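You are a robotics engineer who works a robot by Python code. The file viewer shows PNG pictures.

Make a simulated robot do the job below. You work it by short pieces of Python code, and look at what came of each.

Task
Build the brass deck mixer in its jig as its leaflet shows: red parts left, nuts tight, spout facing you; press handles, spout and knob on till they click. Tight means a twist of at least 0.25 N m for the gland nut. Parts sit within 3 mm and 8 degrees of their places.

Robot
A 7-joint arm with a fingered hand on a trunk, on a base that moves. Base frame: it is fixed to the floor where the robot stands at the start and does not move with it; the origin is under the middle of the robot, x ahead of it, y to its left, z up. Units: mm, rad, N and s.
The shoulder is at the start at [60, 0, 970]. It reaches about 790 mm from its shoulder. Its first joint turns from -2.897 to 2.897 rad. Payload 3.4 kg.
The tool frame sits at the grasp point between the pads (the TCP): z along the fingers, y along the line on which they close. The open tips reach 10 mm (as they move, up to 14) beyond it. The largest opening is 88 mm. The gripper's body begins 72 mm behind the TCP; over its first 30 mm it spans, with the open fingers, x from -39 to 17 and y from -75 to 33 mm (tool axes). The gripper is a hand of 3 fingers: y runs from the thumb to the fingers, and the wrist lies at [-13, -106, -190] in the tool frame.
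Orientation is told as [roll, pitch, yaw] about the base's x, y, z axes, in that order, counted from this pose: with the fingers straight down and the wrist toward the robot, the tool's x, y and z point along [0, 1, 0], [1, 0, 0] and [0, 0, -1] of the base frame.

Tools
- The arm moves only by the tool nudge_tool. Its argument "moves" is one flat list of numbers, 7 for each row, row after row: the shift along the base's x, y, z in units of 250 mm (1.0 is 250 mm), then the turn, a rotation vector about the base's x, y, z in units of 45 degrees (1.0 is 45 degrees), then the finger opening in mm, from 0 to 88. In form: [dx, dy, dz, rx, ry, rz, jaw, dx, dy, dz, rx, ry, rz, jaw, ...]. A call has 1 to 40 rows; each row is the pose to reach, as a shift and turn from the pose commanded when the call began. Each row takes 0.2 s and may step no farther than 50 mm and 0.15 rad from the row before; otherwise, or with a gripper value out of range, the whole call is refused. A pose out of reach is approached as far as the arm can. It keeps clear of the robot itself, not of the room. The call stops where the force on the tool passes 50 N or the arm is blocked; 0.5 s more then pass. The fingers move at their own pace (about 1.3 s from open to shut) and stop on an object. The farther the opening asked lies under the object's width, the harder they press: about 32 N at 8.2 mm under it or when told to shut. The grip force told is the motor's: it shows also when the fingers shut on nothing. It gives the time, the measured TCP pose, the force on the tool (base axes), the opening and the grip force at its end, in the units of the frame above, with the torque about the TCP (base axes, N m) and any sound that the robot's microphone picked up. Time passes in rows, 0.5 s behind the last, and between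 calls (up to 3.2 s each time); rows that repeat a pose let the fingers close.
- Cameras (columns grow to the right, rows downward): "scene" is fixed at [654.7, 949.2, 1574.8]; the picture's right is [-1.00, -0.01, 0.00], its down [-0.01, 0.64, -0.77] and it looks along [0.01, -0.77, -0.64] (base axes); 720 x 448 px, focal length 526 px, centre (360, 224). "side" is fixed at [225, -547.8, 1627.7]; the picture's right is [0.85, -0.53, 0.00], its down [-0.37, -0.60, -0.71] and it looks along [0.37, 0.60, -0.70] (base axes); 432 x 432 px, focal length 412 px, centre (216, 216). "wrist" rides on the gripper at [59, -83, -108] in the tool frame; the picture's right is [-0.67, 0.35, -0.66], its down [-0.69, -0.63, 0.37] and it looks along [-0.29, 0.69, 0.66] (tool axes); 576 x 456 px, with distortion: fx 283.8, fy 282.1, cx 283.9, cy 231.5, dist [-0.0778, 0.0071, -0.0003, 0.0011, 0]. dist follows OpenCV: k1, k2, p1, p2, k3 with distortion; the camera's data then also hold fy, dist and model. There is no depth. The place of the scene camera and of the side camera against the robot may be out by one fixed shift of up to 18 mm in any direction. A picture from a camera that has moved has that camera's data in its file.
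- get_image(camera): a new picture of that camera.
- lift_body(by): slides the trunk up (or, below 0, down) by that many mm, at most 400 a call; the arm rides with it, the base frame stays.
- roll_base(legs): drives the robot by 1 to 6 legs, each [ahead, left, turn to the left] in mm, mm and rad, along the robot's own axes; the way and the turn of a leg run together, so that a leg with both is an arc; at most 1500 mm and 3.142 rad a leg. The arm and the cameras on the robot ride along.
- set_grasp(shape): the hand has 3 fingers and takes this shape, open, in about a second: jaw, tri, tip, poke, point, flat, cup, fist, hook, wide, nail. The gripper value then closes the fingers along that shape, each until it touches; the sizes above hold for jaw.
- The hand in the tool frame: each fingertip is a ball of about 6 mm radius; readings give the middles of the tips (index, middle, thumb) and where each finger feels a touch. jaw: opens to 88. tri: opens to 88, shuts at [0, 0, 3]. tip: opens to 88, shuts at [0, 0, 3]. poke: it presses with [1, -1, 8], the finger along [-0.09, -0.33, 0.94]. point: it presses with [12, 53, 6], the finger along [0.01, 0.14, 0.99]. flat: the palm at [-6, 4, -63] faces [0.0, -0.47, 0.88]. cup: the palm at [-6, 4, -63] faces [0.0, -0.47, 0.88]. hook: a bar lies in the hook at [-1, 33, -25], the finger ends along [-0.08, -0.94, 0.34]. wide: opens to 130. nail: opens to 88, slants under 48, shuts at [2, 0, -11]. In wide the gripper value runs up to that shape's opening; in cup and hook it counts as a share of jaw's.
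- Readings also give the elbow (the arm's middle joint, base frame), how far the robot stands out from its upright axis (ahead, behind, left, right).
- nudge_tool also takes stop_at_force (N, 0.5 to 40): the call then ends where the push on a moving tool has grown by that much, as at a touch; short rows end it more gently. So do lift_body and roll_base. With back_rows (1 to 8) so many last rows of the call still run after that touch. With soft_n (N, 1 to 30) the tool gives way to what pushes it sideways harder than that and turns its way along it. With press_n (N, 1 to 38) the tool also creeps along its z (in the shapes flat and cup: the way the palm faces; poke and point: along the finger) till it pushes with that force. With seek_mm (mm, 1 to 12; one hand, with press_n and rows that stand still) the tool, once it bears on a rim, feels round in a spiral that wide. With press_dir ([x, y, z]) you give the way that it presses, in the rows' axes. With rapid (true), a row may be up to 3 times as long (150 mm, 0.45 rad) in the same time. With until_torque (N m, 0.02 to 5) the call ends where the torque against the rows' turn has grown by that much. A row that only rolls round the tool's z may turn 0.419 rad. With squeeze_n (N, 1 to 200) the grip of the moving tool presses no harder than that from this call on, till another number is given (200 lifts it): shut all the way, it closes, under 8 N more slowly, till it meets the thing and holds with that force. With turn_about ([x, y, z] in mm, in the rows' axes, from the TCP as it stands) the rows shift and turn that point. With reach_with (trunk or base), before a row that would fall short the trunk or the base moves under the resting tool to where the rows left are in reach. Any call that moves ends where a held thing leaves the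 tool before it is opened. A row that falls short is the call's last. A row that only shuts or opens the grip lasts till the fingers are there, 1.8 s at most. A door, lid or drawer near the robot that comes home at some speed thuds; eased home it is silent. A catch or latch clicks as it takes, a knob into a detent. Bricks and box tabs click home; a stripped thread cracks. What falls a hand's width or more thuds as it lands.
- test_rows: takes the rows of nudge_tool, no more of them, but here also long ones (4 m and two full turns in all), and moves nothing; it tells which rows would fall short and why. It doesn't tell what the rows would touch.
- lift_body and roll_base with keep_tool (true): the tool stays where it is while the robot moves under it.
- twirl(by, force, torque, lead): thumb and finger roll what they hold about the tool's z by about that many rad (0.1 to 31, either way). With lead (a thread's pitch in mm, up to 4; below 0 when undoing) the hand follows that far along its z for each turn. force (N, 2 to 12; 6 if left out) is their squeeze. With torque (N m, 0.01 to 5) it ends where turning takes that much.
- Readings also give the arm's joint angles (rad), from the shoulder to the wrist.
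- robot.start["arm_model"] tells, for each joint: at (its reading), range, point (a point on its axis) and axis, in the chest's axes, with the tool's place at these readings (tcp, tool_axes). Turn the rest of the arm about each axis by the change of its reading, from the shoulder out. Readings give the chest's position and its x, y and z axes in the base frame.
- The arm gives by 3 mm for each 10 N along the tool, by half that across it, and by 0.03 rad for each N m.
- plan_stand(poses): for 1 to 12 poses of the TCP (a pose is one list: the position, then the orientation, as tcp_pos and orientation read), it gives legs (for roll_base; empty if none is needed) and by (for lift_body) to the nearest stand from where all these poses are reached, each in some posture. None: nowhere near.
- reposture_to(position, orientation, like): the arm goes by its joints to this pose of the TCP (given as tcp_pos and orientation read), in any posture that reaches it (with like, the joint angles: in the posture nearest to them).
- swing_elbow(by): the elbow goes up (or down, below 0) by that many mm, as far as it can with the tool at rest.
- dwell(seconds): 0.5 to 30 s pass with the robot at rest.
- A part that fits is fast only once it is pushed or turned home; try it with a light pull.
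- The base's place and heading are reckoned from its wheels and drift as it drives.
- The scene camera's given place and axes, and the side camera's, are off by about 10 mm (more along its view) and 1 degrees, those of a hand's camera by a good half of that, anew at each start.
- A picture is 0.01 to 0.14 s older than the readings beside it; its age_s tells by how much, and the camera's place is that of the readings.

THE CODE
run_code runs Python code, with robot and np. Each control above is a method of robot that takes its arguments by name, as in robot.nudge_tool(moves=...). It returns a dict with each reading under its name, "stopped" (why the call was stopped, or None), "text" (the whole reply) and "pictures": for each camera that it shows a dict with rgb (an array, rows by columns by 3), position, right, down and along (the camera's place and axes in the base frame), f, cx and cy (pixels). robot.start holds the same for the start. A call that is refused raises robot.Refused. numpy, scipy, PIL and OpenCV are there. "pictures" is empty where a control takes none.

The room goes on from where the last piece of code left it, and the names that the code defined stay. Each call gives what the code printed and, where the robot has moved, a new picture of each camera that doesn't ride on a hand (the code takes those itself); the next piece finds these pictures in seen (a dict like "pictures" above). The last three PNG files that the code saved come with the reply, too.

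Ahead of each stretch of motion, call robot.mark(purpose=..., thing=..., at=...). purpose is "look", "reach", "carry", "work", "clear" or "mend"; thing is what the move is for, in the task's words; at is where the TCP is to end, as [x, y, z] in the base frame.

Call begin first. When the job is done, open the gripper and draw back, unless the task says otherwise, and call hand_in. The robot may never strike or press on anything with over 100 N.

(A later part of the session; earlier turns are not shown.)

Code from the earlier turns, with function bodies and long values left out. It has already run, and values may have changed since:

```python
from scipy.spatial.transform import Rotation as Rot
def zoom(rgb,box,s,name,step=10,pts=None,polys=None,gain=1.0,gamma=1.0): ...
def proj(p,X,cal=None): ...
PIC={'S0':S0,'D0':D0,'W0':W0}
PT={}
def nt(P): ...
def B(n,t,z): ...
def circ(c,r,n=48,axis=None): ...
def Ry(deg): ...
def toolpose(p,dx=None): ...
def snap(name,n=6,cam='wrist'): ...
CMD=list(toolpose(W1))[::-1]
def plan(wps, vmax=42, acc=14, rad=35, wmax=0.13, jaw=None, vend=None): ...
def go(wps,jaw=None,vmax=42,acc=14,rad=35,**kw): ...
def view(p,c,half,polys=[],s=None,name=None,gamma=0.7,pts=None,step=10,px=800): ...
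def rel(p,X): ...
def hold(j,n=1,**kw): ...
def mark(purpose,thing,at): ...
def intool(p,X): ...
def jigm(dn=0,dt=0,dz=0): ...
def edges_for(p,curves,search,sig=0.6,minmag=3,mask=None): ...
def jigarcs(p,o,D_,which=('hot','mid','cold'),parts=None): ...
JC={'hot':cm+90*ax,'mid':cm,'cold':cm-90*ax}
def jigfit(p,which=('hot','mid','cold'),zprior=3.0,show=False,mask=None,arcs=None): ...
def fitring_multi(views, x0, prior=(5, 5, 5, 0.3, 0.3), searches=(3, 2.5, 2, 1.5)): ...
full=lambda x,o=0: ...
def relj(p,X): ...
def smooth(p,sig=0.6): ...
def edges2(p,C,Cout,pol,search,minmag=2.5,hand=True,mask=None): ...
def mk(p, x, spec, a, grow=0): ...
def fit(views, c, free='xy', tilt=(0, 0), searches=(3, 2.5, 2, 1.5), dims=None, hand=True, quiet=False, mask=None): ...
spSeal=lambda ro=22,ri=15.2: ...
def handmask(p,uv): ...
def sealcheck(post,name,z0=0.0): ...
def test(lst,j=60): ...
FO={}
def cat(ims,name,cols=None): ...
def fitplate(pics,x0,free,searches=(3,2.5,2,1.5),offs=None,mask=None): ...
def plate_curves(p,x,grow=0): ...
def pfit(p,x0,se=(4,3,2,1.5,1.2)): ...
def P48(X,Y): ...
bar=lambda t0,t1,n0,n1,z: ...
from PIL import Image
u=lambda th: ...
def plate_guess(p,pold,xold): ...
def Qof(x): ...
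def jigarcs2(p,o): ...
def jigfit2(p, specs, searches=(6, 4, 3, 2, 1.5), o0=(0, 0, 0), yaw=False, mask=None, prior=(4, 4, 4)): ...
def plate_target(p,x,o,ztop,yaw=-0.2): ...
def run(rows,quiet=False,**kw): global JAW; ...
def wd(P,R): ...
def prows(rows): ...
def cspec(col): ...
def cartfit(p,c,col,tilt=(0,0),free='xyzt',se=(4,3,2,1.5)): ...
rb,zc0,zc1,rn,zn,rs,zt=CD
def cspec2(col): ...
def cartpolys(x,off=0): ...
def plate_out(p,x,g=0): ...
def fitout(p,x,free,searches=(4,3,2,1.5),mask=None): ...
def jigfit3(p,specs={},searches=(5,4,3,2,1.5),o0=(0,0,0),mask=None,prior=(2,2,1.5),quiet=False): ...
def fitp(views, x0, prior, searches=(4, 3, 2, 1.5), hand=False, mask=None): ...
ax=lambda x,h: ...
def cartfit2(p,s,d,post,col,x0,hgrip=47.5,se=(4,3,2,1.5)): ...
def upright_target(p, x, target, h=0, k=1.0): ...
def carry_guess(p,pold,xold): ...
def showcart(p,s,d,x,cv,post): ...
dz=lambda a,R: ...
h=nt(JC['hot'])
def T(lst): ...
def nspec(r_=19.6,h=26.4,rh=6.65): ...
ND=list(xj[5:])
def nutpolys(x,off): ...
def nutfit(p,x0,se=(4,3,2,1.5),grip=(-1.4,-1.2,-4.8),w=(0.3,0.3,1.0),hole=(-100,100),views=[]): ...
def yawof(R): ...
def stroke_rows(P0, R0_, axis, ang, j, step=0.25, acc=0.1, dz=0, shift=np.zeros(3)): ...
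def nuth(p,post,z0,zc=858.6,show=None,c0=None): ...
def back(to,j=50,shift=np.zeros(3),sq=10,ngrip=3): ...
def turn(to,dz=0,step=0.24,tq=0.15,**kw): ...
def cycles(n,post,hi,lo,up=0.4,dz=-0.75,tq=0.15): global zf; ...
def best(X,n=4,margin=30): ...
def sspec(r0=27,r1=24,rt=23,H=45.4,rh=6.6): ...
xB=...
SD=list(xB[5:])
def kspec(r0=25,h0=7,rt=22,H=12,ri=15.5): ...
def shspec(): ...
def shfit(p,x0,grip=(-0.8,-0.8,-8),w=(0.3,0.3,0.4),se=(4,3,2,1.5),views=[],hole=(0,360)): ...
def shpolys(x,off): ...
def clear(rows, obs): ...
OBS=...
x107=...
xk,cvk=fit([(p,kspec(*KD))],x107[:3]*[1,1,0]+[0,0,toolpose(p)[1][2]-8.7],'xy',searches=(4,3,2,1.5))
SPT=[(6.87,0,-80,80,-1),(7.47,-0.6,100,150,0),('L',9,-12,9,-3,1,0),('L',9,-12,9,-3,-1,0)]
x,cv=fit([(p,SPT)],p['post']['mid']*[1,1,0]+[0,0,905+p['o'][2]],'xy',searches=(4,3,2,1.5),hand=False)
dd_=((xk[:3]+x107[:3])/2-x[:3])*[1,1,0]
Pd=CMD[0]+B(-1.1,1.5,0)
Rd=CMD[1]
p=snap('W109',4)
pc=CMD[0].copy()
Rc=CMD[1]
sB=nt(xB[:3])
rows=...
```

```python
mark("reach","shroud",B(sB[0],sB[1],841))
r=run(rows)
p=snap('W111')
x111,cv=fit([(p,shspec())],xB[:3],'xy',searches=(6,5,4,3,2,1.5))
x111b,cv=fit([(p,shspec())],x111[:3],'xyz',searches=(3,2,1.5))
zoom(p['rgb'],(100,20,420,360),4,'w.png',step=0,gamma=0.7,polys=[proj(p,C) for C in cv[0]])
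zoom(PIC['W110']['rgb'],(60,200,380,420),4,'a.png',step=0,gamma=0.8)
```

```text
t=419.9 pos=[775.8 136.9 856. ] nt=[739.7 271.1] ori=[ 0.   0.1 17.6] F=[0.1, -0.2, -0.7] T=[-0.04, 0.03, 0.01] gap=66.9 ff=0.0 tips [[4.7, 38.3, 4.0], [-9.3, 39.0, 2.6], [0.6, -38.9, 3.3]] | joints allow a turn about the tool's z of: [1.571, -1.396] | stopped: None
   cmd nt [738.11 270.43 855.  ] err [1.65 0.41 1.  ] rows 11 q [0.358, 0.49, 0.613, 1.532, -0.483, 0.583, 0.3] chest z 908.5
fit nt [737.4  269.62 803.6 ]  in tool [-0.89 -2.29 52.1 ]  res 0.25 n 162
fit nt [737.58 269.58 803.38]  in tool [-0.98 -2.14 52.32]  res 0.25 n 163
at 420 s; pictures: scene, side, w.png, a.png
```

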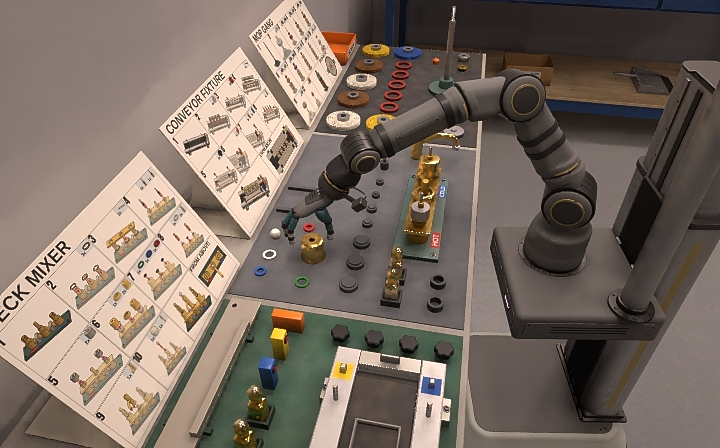

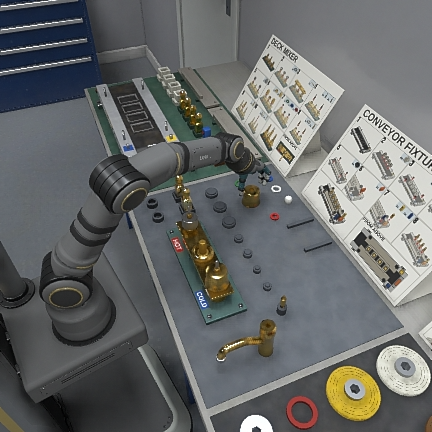

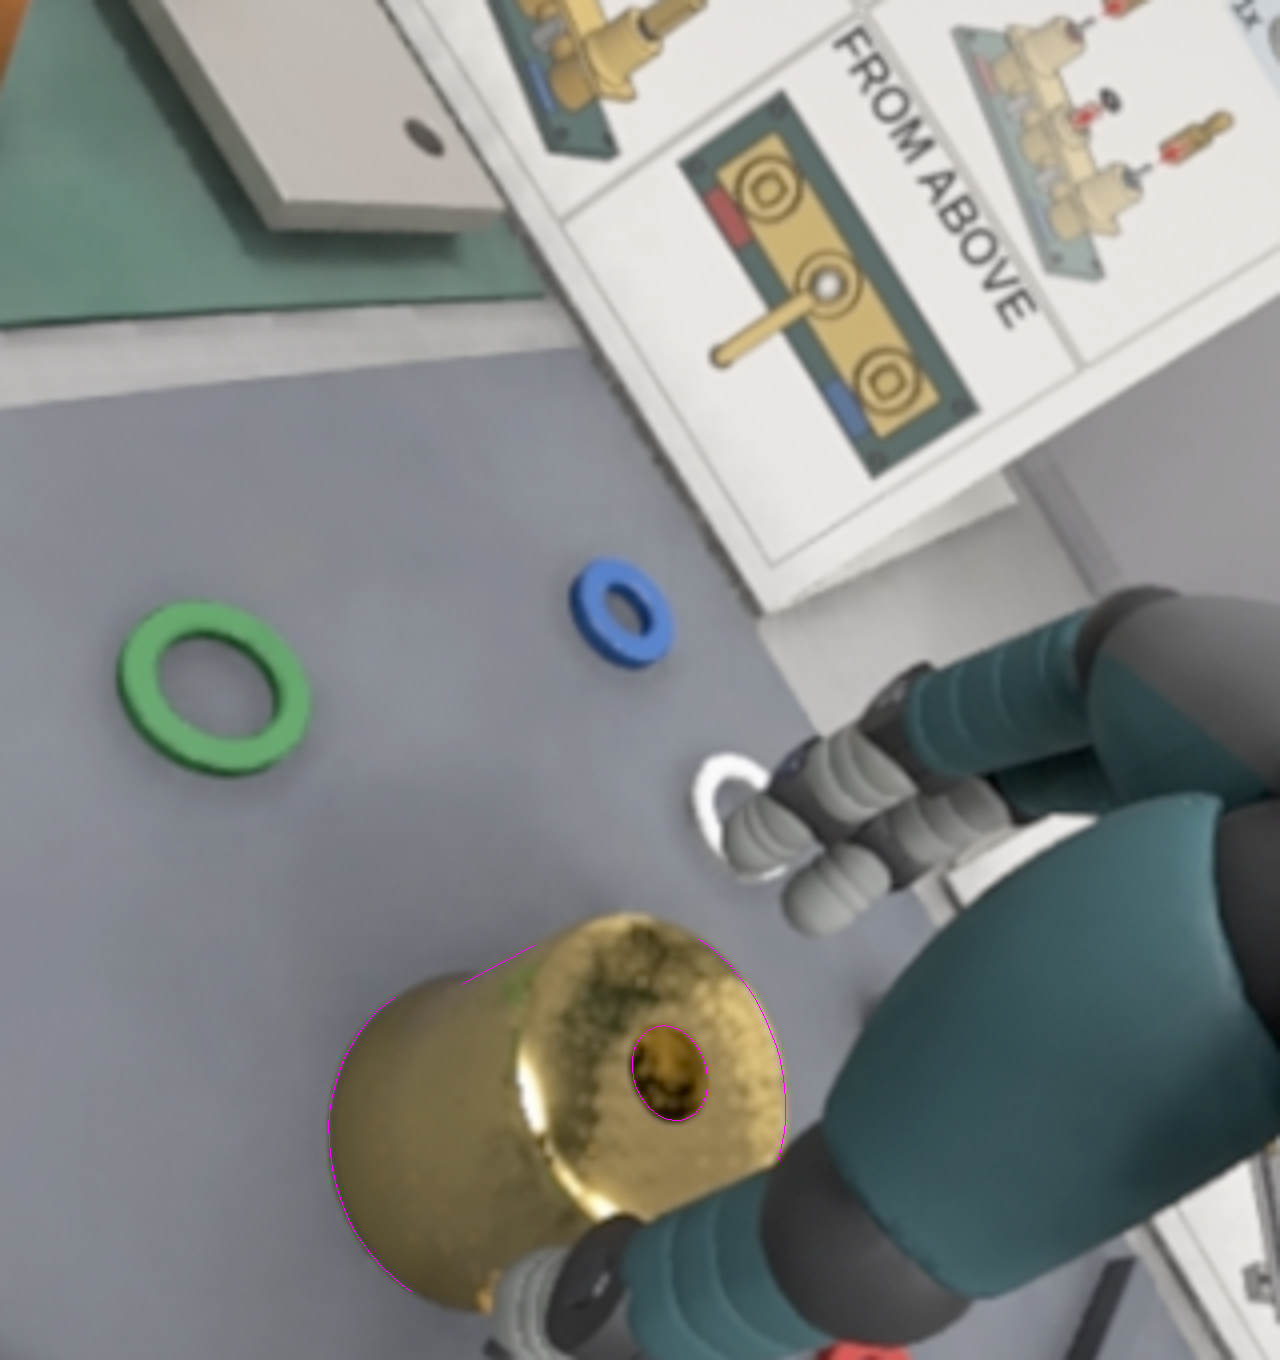

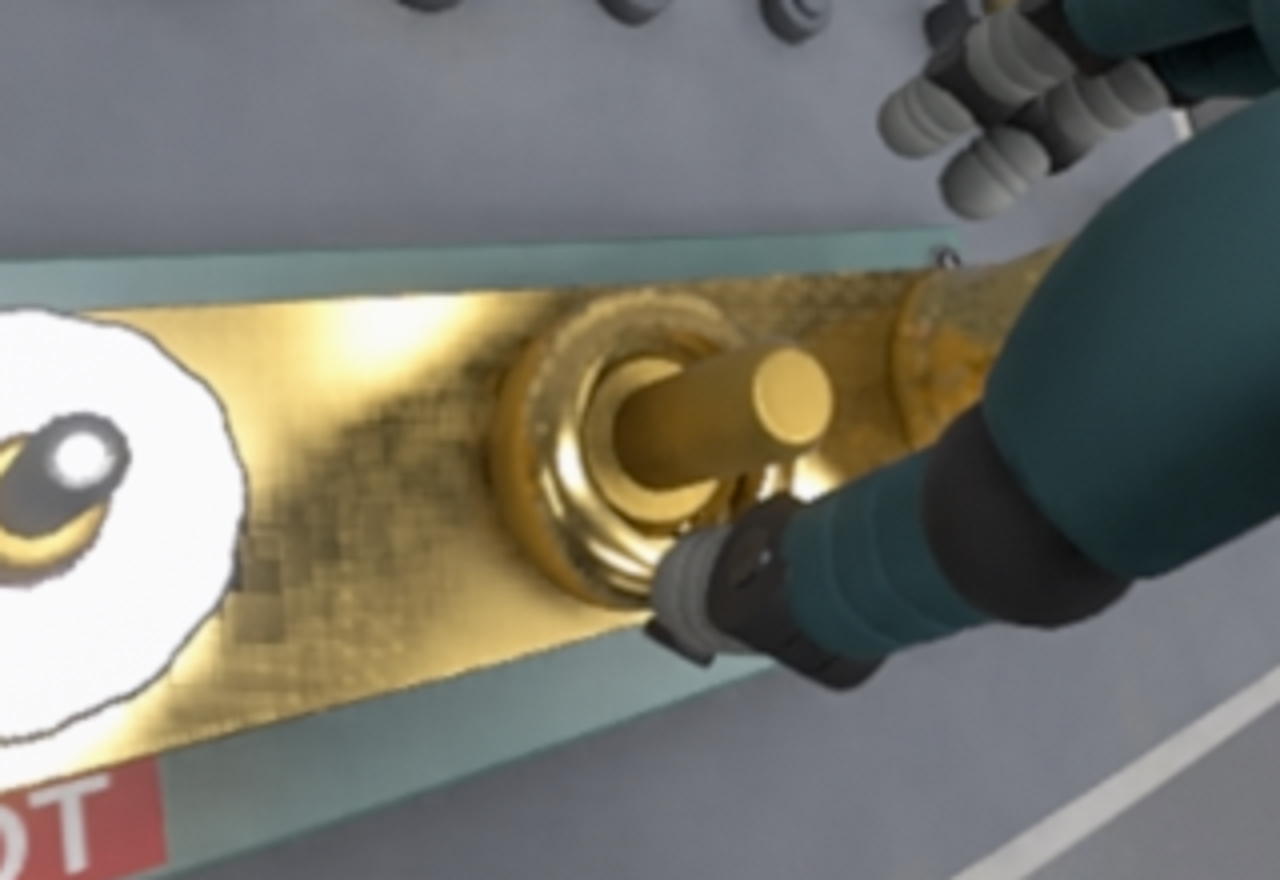

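```python
Rt,tt=toolpose(p); Rd=Ry(18); Rc=Rd@Rt.T@CMD[1]
Pd=rel(p,x111[:3]+[0,0,SD[3]]-Rd@np.array([-0.6,-1.3,-7.0])); print(nt(Pd))
r=go([(Pd,Rc)],jaw=lambda u:66-10*u,vmax=10,acc=5)
r=hold(0,2,squeeze_n=12)
p=snap('W112',4); Rt,tt=toolpose(p)
x112,cv=shfit(p,np.array(list(tt+Rt@[-0.8,-0.8,38])+[0,0]))
print('top in tool',intool(p,ax(x112,SD[3])))
n0=nt(CMD[0]); Rc=CMD[1]; Y0=26
Ph=JC['hot']+[0,0,950]-Ry(Y0)@np.array([-0.4,-1.2,0])
rows=[(CMD[0]+[0,0,3],Rc,0)]
c0=CMD[0]; CMD[0]=rows[-1][0]
rows+=plan([(B(n0[0]-4,n0[1]-2,890),Ry(19),30),(B(620,220,988),Ry(23),50),(Ph+[0,0,42],Ry(Y0),10),(Ph+[0,0,20],Ry(Y0))],vmax=42,acc=12,jaw=0,wmax=0.147); CMD[0]=c0
rows+=[(Ph+[0,0,8],Ry(Y0),0),(Ph,Ry(Y0),0)]
ok='every row' in T([(r_[0],r_[1]) for r_ in rows]) and r['finger_gap']>35 and r['finger_force']>5
print(ok)
if ok:
    mark("carry","shroud",B(h[0],h[1],899))
    r=run(rows)
    p=snap('W113'); s=snap('S15',8,'scene'); d=snap('D15',8,'side')
    o,cvj=jigfit3(p,{'mid':[('L',9,885,9,902,1,0),('L',9,885,9,902,-1,0),(6.87,905,-80,80,-1)]})
    x113,cv=shfit(p,carry_guess(p,PIC['W112'],x112),grip=(-0.3,-1.5,-7.5))
    print('foot rel post',nt(x113[:3]-p['post']['hot']),'top',nt(ax(x113,SD[3])-p['post']['hot']),'top in tool',intool(p,ax(x113,SD[3])))
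    xn,cn=fit([(p,[(ND[0],0.3,-70,70,0)])],p['post']['hot']+[0,0,876.3],'xy',searches=(3,2,1.5)); print('nut rel post',nt(xn[:3]-p['post']['hot']))
    zoom(p['rgb'],(60,150,400,456),4,'w.png',step=0,gamma=0.7,polys=[proj(p,C) for C in cv[0]+cn[0]+cvj])
    cat([view(q,x113[:3],55,px=750,step=0,polys=shpolys(x113,FO['hot',q['cam']]-o[:3])+[circ(JC['hot']+FO['hot',q['cam']]+[0,0,876.3],19.8)]) for q in (s,d)],'a.png')
```

```text
[737.16 269.85 841.99]
t=421.2 pos=[772.1 137.9 842.8] nt=[735.8 271.5] ori=[ 0.1  0.2 18. ] F=[-0.3, 0.4, 0.9] T=[0.02, -0.03, 0.01] gap=54.8 ff=0.1 tips [[5.3, 32.8, 2.9], [-9.4, 32.5, 3.0], [-0.2, -32.8, 3.2]] | joints allow a turn about the tool's z of: [1.745, -1.396] | stopped: None
   cmd nt [737.16 269.85 841.99] err [-1.02  1.81  0.81] rows 3 q [0.351, 0.499, 0.599, 1.567, -0.497, 0.541, 0.311] chest z 908.5
t=422.9 pos=[772.1 137.8 842.6] nt=[735.9 271.4] ori=[ 0.1  0.3 18. ] F=[0.4, 0.2, 1.0] T=[-0.03, 0.02, 0.01] gap=40.6 ff=11.6 tips [[6.7, 26.2, 2.5], [-8.8, 27.0, 3.2], [-0.1, -26.6, 3.3]] | mean force: [-0.04, 0.08, 0.03] ; touch: [[4.4, 22.4, 3.3], [-9.2, 22.8, 3.4], [0.0, -23.3, 1.7]] ; joints allow a turn about the tool's z of: [1.745, -1.396] | stopped: None
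   cmd nt [737.16 269.85 841.99] err [-1.02  1.71  0.61] rows 2 q [0.351, 0.499, 0.599, 1.566, -0.496, 0.541, 0.311] chest z 908.5
fitp nt [736.15 269.36 805.  ] tilt(nt) [-1.18  0.63] in tool [-2.   -0.85 36.8 ] res 0.13 n 138 prior [-0.14 -0.29 -0.51 -0.09 -0.11]
top in tool [-1.26 -1.75 -9.27]
True
t=427.4 pos=[547.3  89.6 949. ] nt=[523.  184.4] ori=[-0.2  0.1 25.6] F=[-0.7, 0.9, -3.1] T=[-0.03, -0.02, -0.02] gap=40.2 ff=12.2 tips [[6.1, 24.7, 3.4], [-8.8, 27.0, 3.2], [-0.1, -26.6, 3.3]] | touch: [[4.5, 22.1, 2.5], [-9.2, 22.8, 2.3], [0.4, -23.6, 3.7]] ; joints allow a turn about the tool's z of: [0.0, -2.443] | stopped: None
   cmd nt [524.5  184.06 950.  ] err [-1.38  0.59 -1.  ] rows 14 q [0.541, -0.553, 0.342, 2.232, 0.576, 0.904, -0.702] chest z 908.6
jig offset nt [-1.44 -1.41 -0.72] yaw 0.06 res 0.13 n 121 tool rel. jig [524.67 186.17 950.05] cmd [524.5  184.06 950.  ]
fitp nt [522.75 183.47 912.21] tilt(nt) [-0.33 -1.82] in tool [-0.78 -0.99 37.12] res 0.12 n 136 prior [-0.57 -0.11 -0.58  0.18 -0.07]
foot rel post [  0.69   1.7  912.93] top [  0.43   0.24 959.  ] top in tool [-2.21 -1.86 -8.94]
fit nt [522.27 181.76 875.58]  in tool [-1.94 -2.16 73.76]  res 0.24 n 37
nut rel post [  0.21  -0.01 876.3 ]
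at 427 s; pictures: scene, side, w.png, a.png
```

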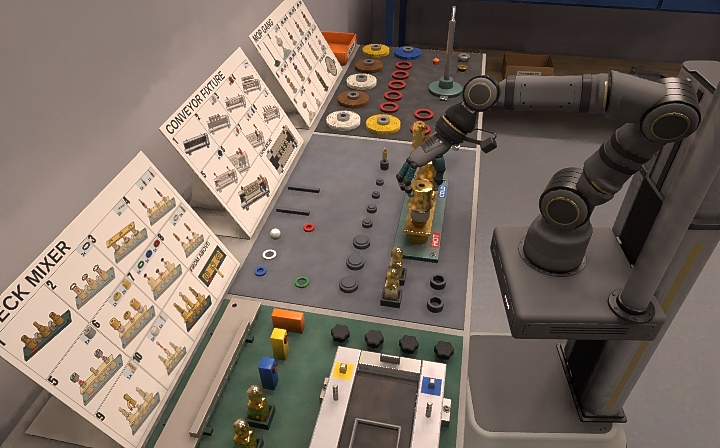

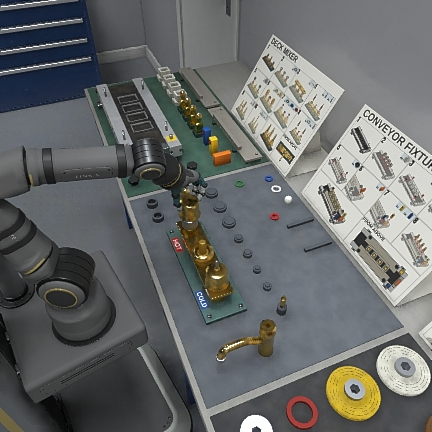

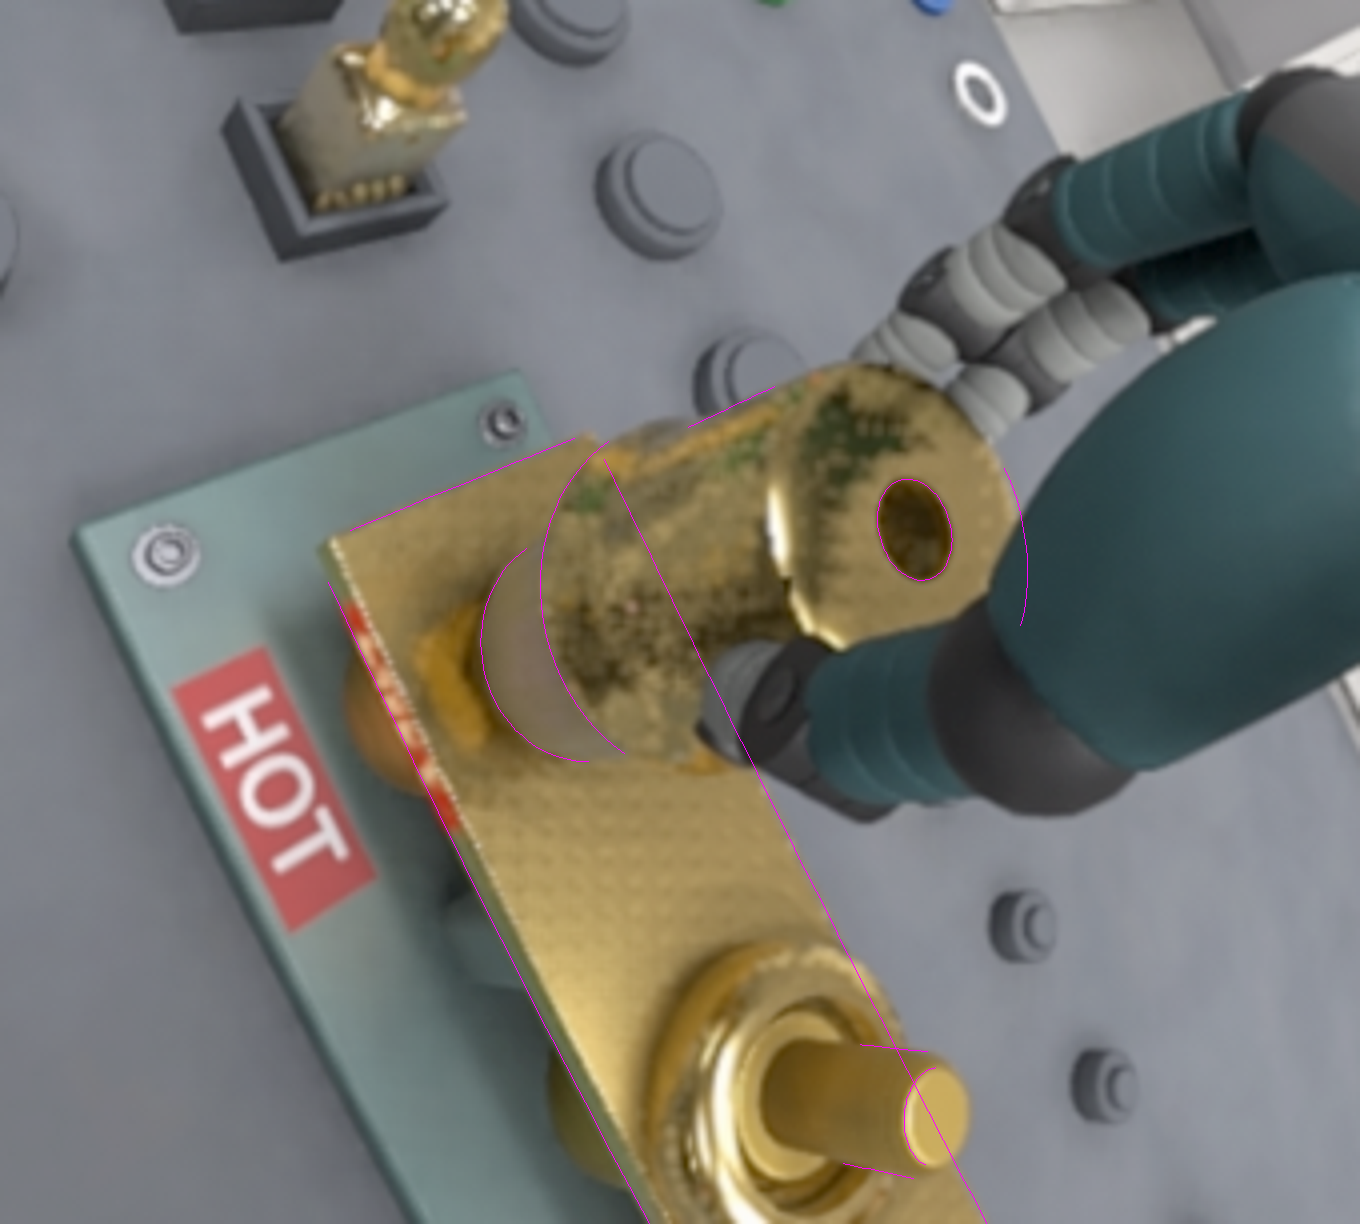

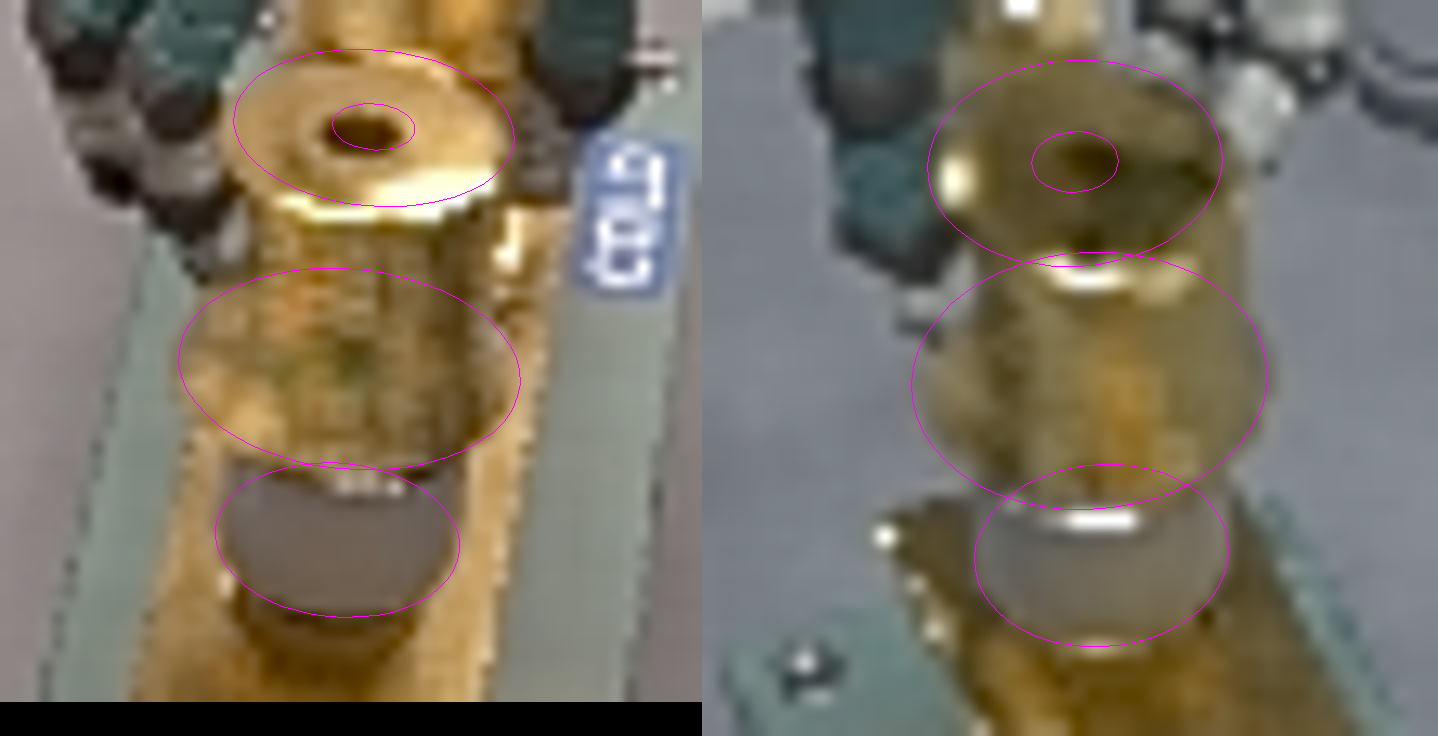

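```python
Pd=CMD[0]+B(-1.5,-0.9,0); Rd=CMD[1]
rows=[(Pd-[0,0,z],Rd,0) for z in (2,6,11,16,21,26,31,36,41,45,49,52,54)]
r=run(rows,stop_at_force=5); CMD[1]=Rd
p=snap('W114',4); o,cvj=jigfit3(p,{'mid':[('L',9,885,9,902,1,0),('L',9,885,9,902,-1,0),(6.87,905,-80,80,-1)]})
x114,cv=shfit(p,carry_guess(p,PIC['W113'],x113),grip=(-0.5,-1.5,-7.8),hole=(-90,90))
print('foot rel post',nt(x114[:3]-p['post']['hot']),'top',nt(ax(x114,SD[3])-p['post']['hot']))
zoom(p['rgb'],(120,160,380,400),5,'w.png',step=0,gamma=0.7,polys=[proj(p,C) for C in cv[0]+cvj])
```

```text
t=430.3 pos=[548.9  87.4 910.4] nt=[525.  182.5] ori=[-0.2  0.1 25.6] F=[-0.7, 0.5, 0.1] T=[-0.01, -0.03, -0.02] gap=40.1 ff=11.9 tips [[6.0, 25.1, 3.2], [-8.8, 27.0, 3.2], [-0.1, -26.6, 3.3]] | touch: [[2.8, 22.3, 3.0], [-8.8, 23.0, 2.7], [0.1, -24.6, 2.6]] ; joints allow a turn about the tool's z of: [0.0, -2.967] ; stopped in row 12: the force on the tool changed by as much as was asked; the commanded pose now lies on the row's line, as far along as the tool got | stopped: stopped in row 12: the force on the tool changed by as much as was asked; the commanded pose now lies on the row's line, as far along as the tool got
   cmd nt [524.99 182.51 910.4 ] err [0. 0. 0.] rows 13 q [0.501, -0.531, 0.332, 2.353, 0.613, 0.771, -0.761] chest z 908.5
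jig offset nt [ 0.01 -1.64  0.38] yaw -0.02 res 0.13 n 121 tool rel. jig [523.74 184.66 909.26] cmd [524.99 182.51 910.4 ]
fitp nt [523.64 181.84 871.12] tilt(nt) [ 0.87 -2.67] in tool [-0.83 -0.57 38.53] res 0.12 n 95 prior [-0.83  0.18  0.12  0.29  0.04]
foot rel post [  0.01   0.31 870.74] top [  0.71  -1.83 916.78]
at 430 s; pictures: scene, side, w.png
```

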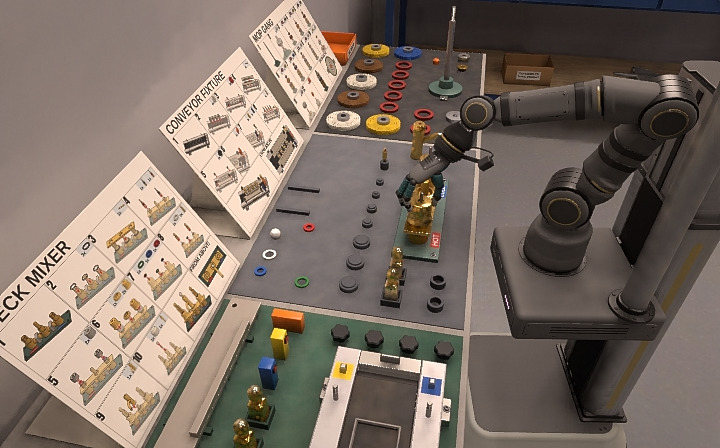

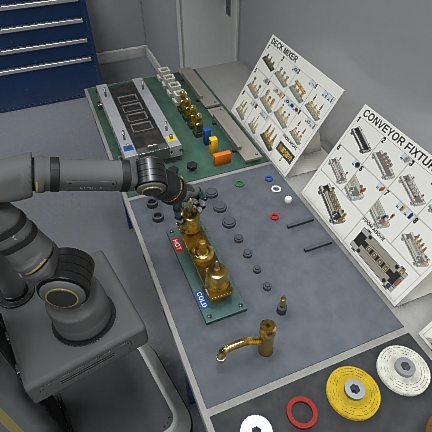

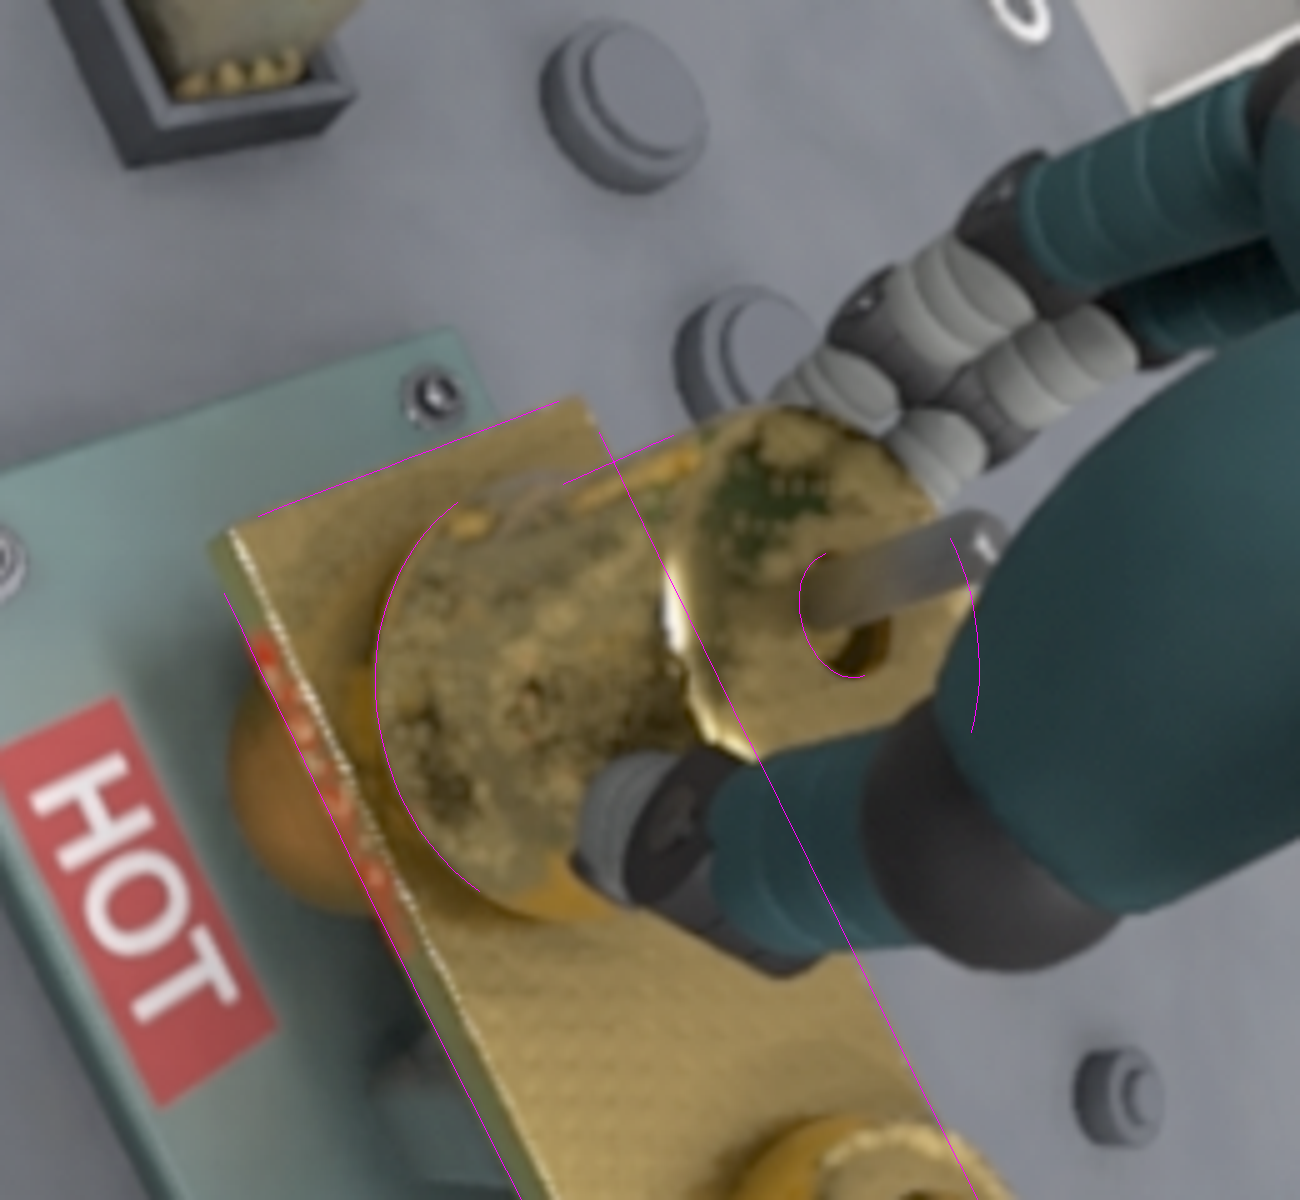

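```python
xs,cs=fit([(p,[('L',rs,zn+8,rs,zt-4,1,0),('L',rs,zn+8,rs,zt-4,-1,0),(rs*0.6,79.3,100,200,0)])],p['post']['hot']+[0,0,858.6],'xy',searches=(4,3,2,1.5),hand=False)
xh,ch=fit([(p,[(SD[4],0,20,130,1),(SD[2],-0.7,-60,30,0)])],ax(x114,SD[3]),'xy',searches=(3,2,1.5),hand=False)
print('stem-post',nt(xs[:3]-p['post']['hot']),'hole-stem',nt(xh[:3]-xs[:3]),'hole-post',nt(xh[:3]-p['post']['hot']))
zoom(p['rgb'],(240,230,340,320),12,'w.png',step=0,gamma=0.7,polys=[proj(p,C) for C in cs[0]+ch[0]]+[(proj(p,circ(p['post']['hot']+[0,0,916.8],3.45)),(0,255,0))])
```

```text
fit nt [521.73 182.19 858.98]  in tool [ 0.37 -2.14 50.66]  res 0.38 n 46
fit nt [524.17 179.67 917.16]  in tool [-3.23 -1.08 -7.5 ]  res 0.23 n 47
stem-post [ -1.91   0.66 858.6 ] hole-stem [ 2.45 -2.52 58.18] hole-post [  0.54  -1.86 916.78]
at 430 s; pictures: w.png
```

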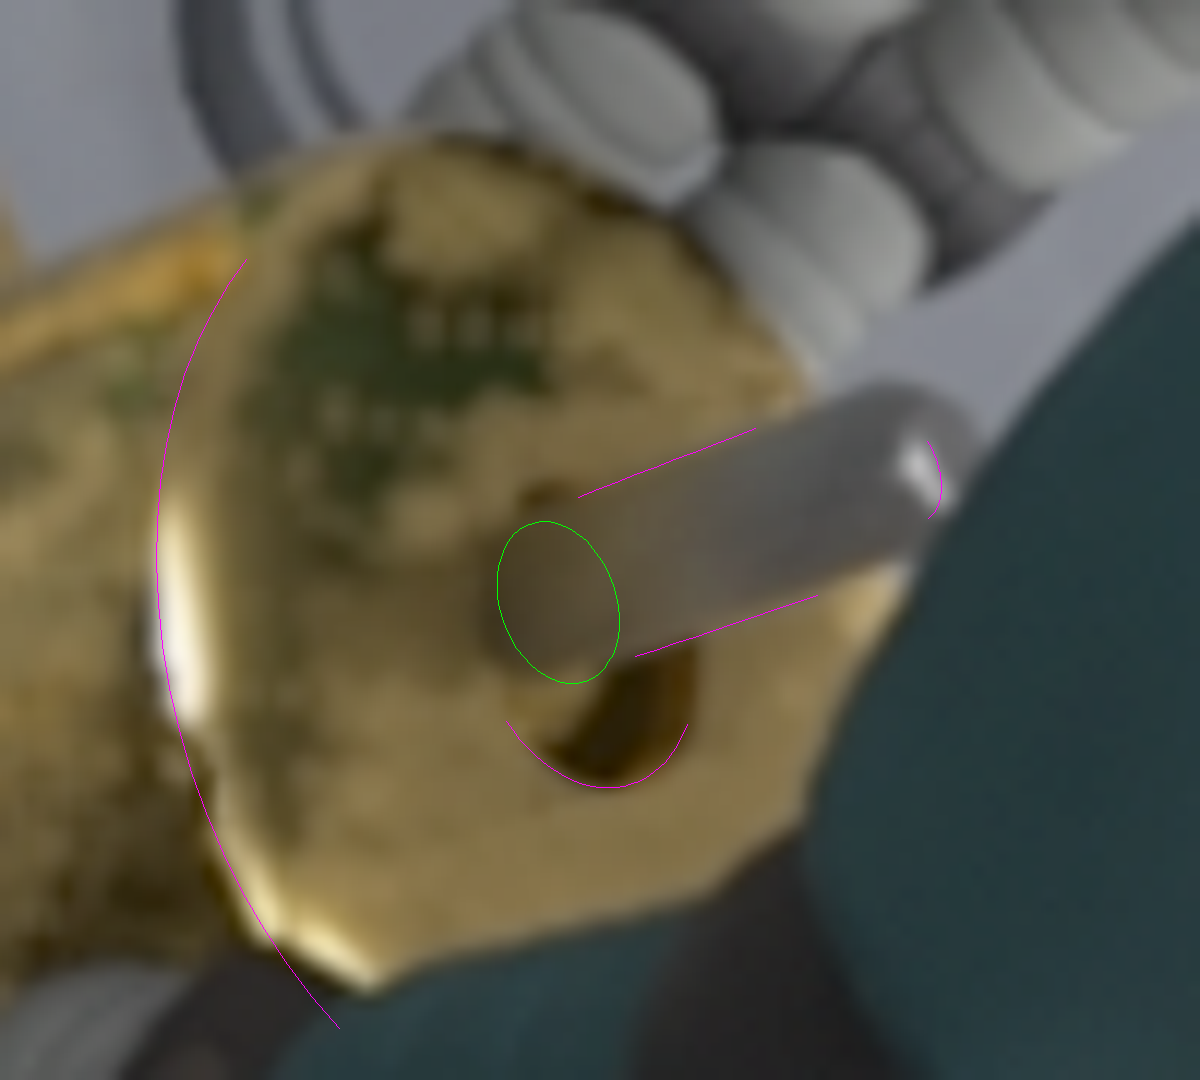

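```python
sh=B(-1.2,2.3,0); rv=np.cross([0,0,1.],sh)/46*0.8
Rd=Rot.from_rotvec(rv).as_matrix()@CMD[1]; Pd=CMD[0]+sh*0.85
rows=[(Pd+[0,0,0.5],Rd,0)]+[(Pd-[0,0,z],Rd,0) for z in (1,3.5,6,8.5,11,13)]
r=run(rows,stop_at_force=5); CMD[1]=Rd
p=snap('W115',4); o,cvj=jigfit3(p,{'mid':[('L',9,885,9,902,1,0),('L',9,885,9,902,-1,0),(6.87,905,-80,80,-1)]})
x115,cv=shfit(p,carry_guess(p,PIC['W114'],x114),grip=(-1.5,-1.5,-7.8),hole=(-90,90))
print('foot rel post',nt(x115[:3]-p['post']['hot']),'top',nt(ax(x115,SD[3])-p['post']['hot']))
zoom(p['rgb'],(120,160,380,400),5,'w.png',step=0,gamma=0.7,polys=[proj(p,C) for C in cv[0]+cvj])
```

```text
t=432.4 pos=[546.9  90.3 900.8] nt=[522.5 185. ] ori=[-2.8  0.1 25.5] F=[0.2, 0.4, -0.8] T=[0.0, 0.02, 0.0] gap=39.9 ff=12.4 tips [[6.0, 25.1, 3.2], [-8.8, 27.0, 3.2], [0.2, -26.9, 2.9]] | touch: [[3.8, 22.0, 3.4], [-9.0, 23.4, 2.7], [-0.4, -24.1, 2.4]] ; joints allow a turn about the tool's z of: [0.0, -2.967] ; stopped in row 7: the force on the tool changed by as much as was asked; the commanded pose now lies on the row's line, as far along as the tool got | stopped: stopped in row 7: the force on the tool changed by as much as was asked; the commanded pose now lies on the row's line, as far along as the tool got
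   cmd nt [522.52 185.02 900.8 ] err [0. 0. 0.] rows 7 q [0.496, -0.546, 0.367, 2.386, 0.593, 0.719, -0.744] chest z 908.6
jig offset nt [ 0.06 -1.36  0.28] yaw 0.04 res 0.13 n 114 tool rel. jig [522.74 186.75 900.33] cmd [522.52 185.02 900.8 ]
fitp nt [523.61 181.48 862.79] tilt(nt) [-2.06  1.23] in tool [-2.04 -0.94 37.96] res 0.19 n 75 prior [-0.35 -0.16 -0.12 -0.16 -0.19]
foot rel post [  0.02  -0.34 862.51] top [ -1.64   0.65 908.56]
at 432 s; pictures: scene, side, w.png
```

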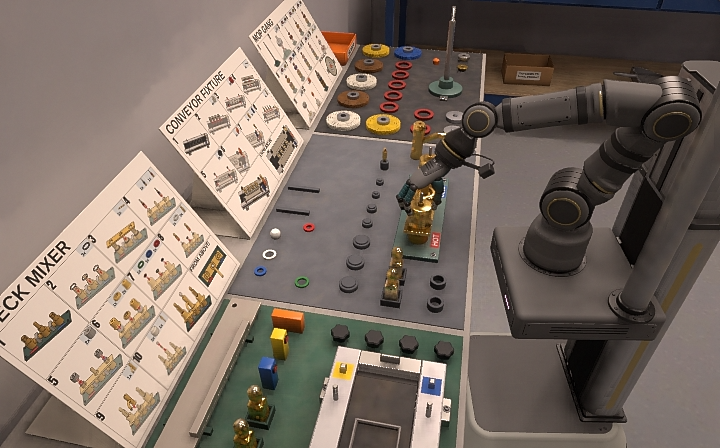

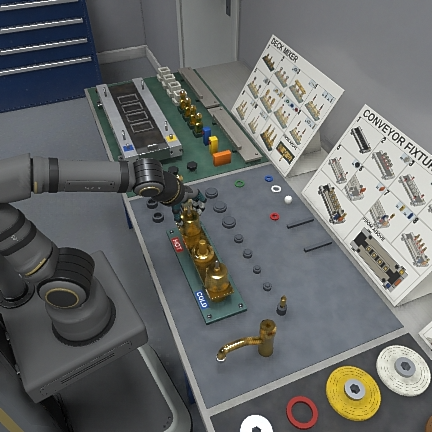

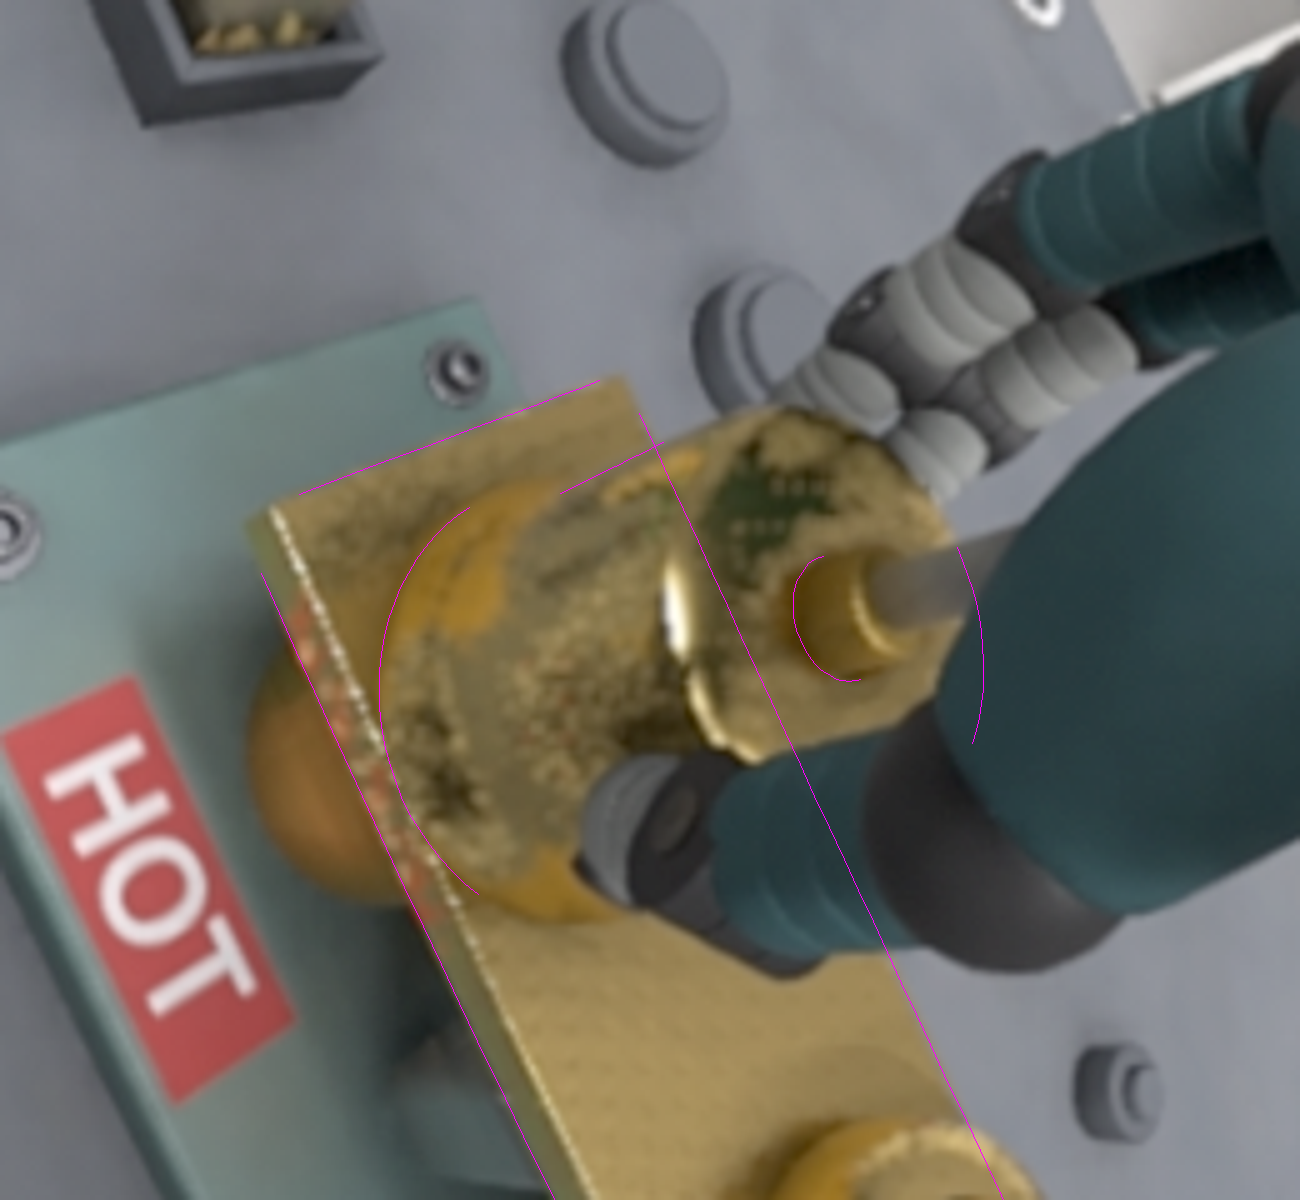

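```python
import inspect
for k in ['red','blue','green','white','knob','h1','h2','spout']:
    print(k, nt(PT[k]), best(PT[k],5))
print('leaflet', best(B(900,100,900),8))
s=robot.get_image(camera='scene')
print(s.keys())
cat([zoom(seen['scene']['rgb'],(200,120,520,400),3,None,step=0),zoom(seen['side']['rgb'],(100,50,400,330),3,None,step=0)],'a.png')
```

```text
red [770.38 186.25 807.2 ] [(186, 'W51', array([32., 41.])), (186, 'W52', array([32., 41.])), (219, 'W77', array([289., 187.])), (226, 'W112', array([333., 365.])), (229, 'W76', array([279., 200.]))]
blue [831.36 339.3  807.11] [(243, 'W112', array([269., 164.])), (249, 'W111', array([255., 172.])), (295, 'W13', array([295.,  95.])), (296, 'W14', array([294.,  95.])), (298, 'W3', array([338., 146.]))]
green [738.57 352.39 806.53] [(182, 'W112', array([167., 179.])), (192, 'W111', array([153., 191.])), (215, 'W4', array([302., 184.])), (215, 'W13', array([242., 118.])), (215, 'W14', array([240., 117.]))]
white [829.39 288.12 807.23] [(238, 'W112', array([300., 217.])), (245, 'W111', array([286., 223.])), (298, 'W13', array([328., 137.])), (298, 'W14', array([327., 137.])), (309, 'W12', array([312., 152.]))]
knob [835.56 226.86 812.42] [(282, 'W77', array([334., 164.])), (291, 'W76', array([324., 175.])), (293, 'W26', array([305.,  61.])), (295, 'W25', array([301.,  65.])), (307, 'W24', array([281.,  84.]))]
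h1 [554.91 362.64 877.11] [(206, 'W66', array([369., 217.])), (208, 'W72', array([329., 141.])), (218, 'W65', array([345., 228.])), (218, 'W71', array([317., 149.])), (232, 'W19', array([52., 43.]))]
h2 [555.2  302.75 877.28] [(156, 'W18', array([148.,  44.])), (171, 'W17', array([129.,  85.])), (175, 'W16', array([125.,  95.])), (181, 'W5', array([122., 105.])), (181, 'W15', array([125., 105.]))]
spout [ 563.74 -156.96  905.43] [(231, 'W32', array([454., 391.])), (235, 'W91', array([229.,  53.])), (263, 'W31', array([468., 365.])), (264, 'W30', array([469., 363.])), (265, 'W29', array([455., 361.]))]
leaflet [(152, 'W54', array([350.,  60.])), (358, 'W25', array([459.,  98.])), (358, 'W26', array([464.,  96.])), (361, 'W24', array([433., 113.])), (361, 'W27', array([431., 114.])), (414, 'W13', array([497., 196.])), (414, 'W14', array([496., 195.])), (466, 'W11', array([386.,  68.]))]
dict_keys(['stopped', 'text', 'taken', 'pictures'])
at 432 s; pictures: a.png
```

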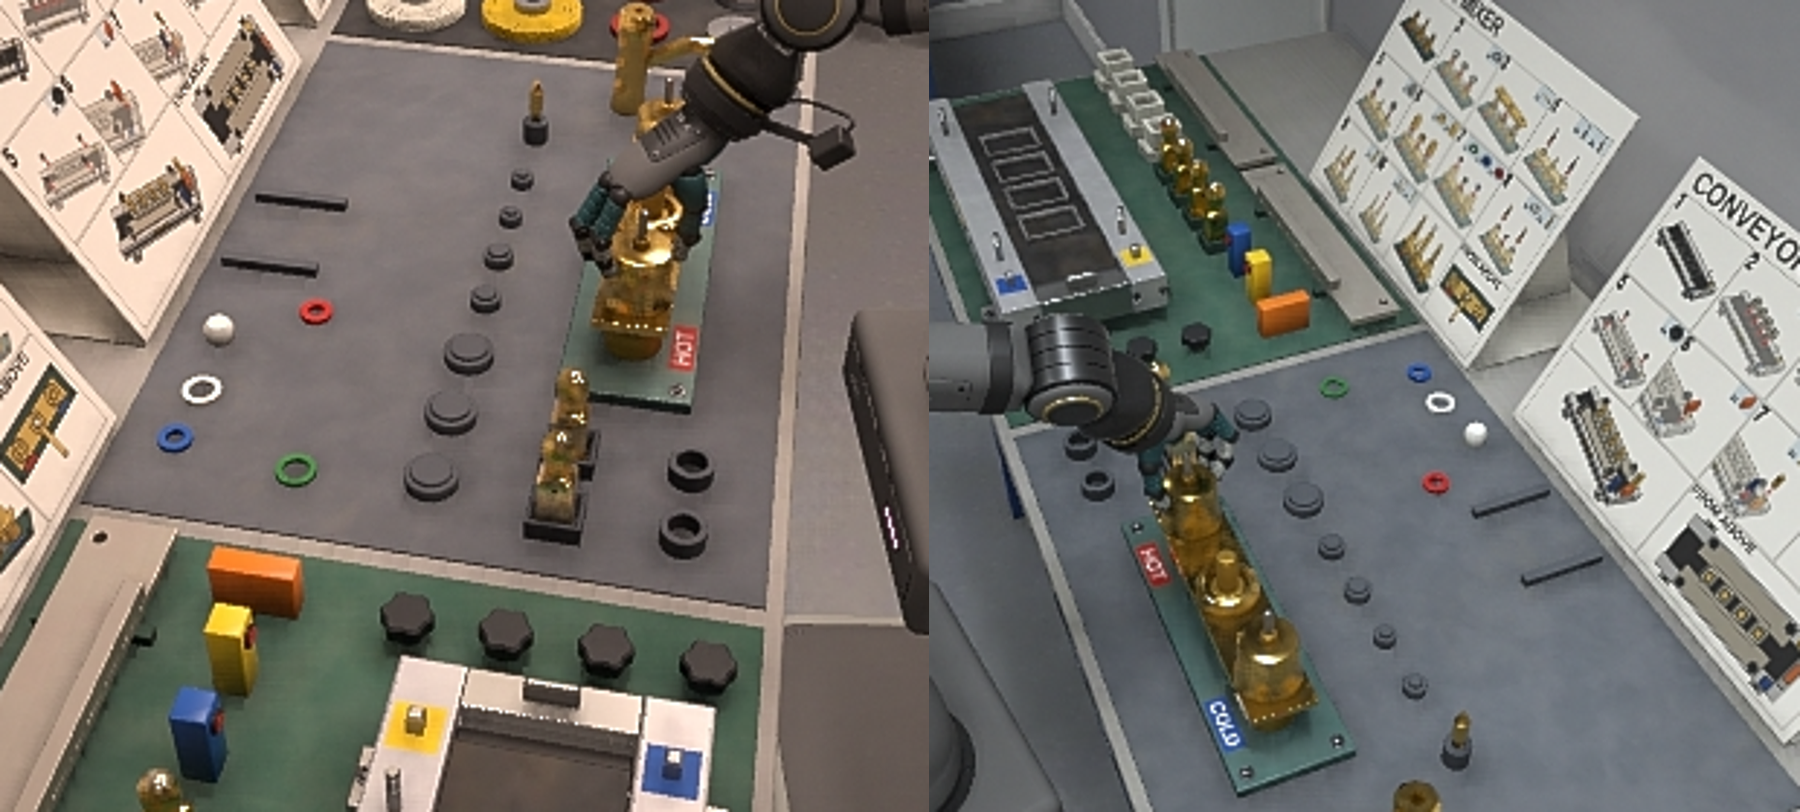

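```python
for X in [B(905,480,860),B(920,420,900),B(905,560,860)]:
    print(best(X,8,10))
cat([Image.fromarray(PIC[k]['rgb']) for k in ['W111','W112','W4','W3']],'a.png',2)
```

```text
[(373, 'W2', array([274.,  19.])), (493, 'W77', array([348.,  12.])), (496, 'W76', array([340.,  24.])), (528, 'W23', array([452., 152.])), (529, 'W21', array([451., 152.])), (529, 'W22', array([451., 152.])), (535, 'W20', array([436., 162.])), (553, 'W66', array([395., 102.]))]
[(309, 'W111', array([330.,  23.])), (309, 'W112', array([346.,  13.])), (369, 'W2', array([340.,  36.])), (450, 'W77', array([392.,  22.])), (453, 'W76', array([383.,  36.])), (492, 'W23', array([493., 171.])), (493, 'W21', array([493., 171.])), (493, 'W22', array([493., 171.]))]
[(572, 'W66', array([372.,  62.])), (580, 'W65', array([360.,  74.])), (591, 'W21', array([441., 124.])), (591, 'W22', array([441., 124.])), (591, 'W23', array([442., 124.])), (594, 'W72', array([354.,  33.])), (597, 'W20', array([428., 134.])), (602, 'W71', array([348.,  42.]))]
at 432 s; pictures: a.png
```

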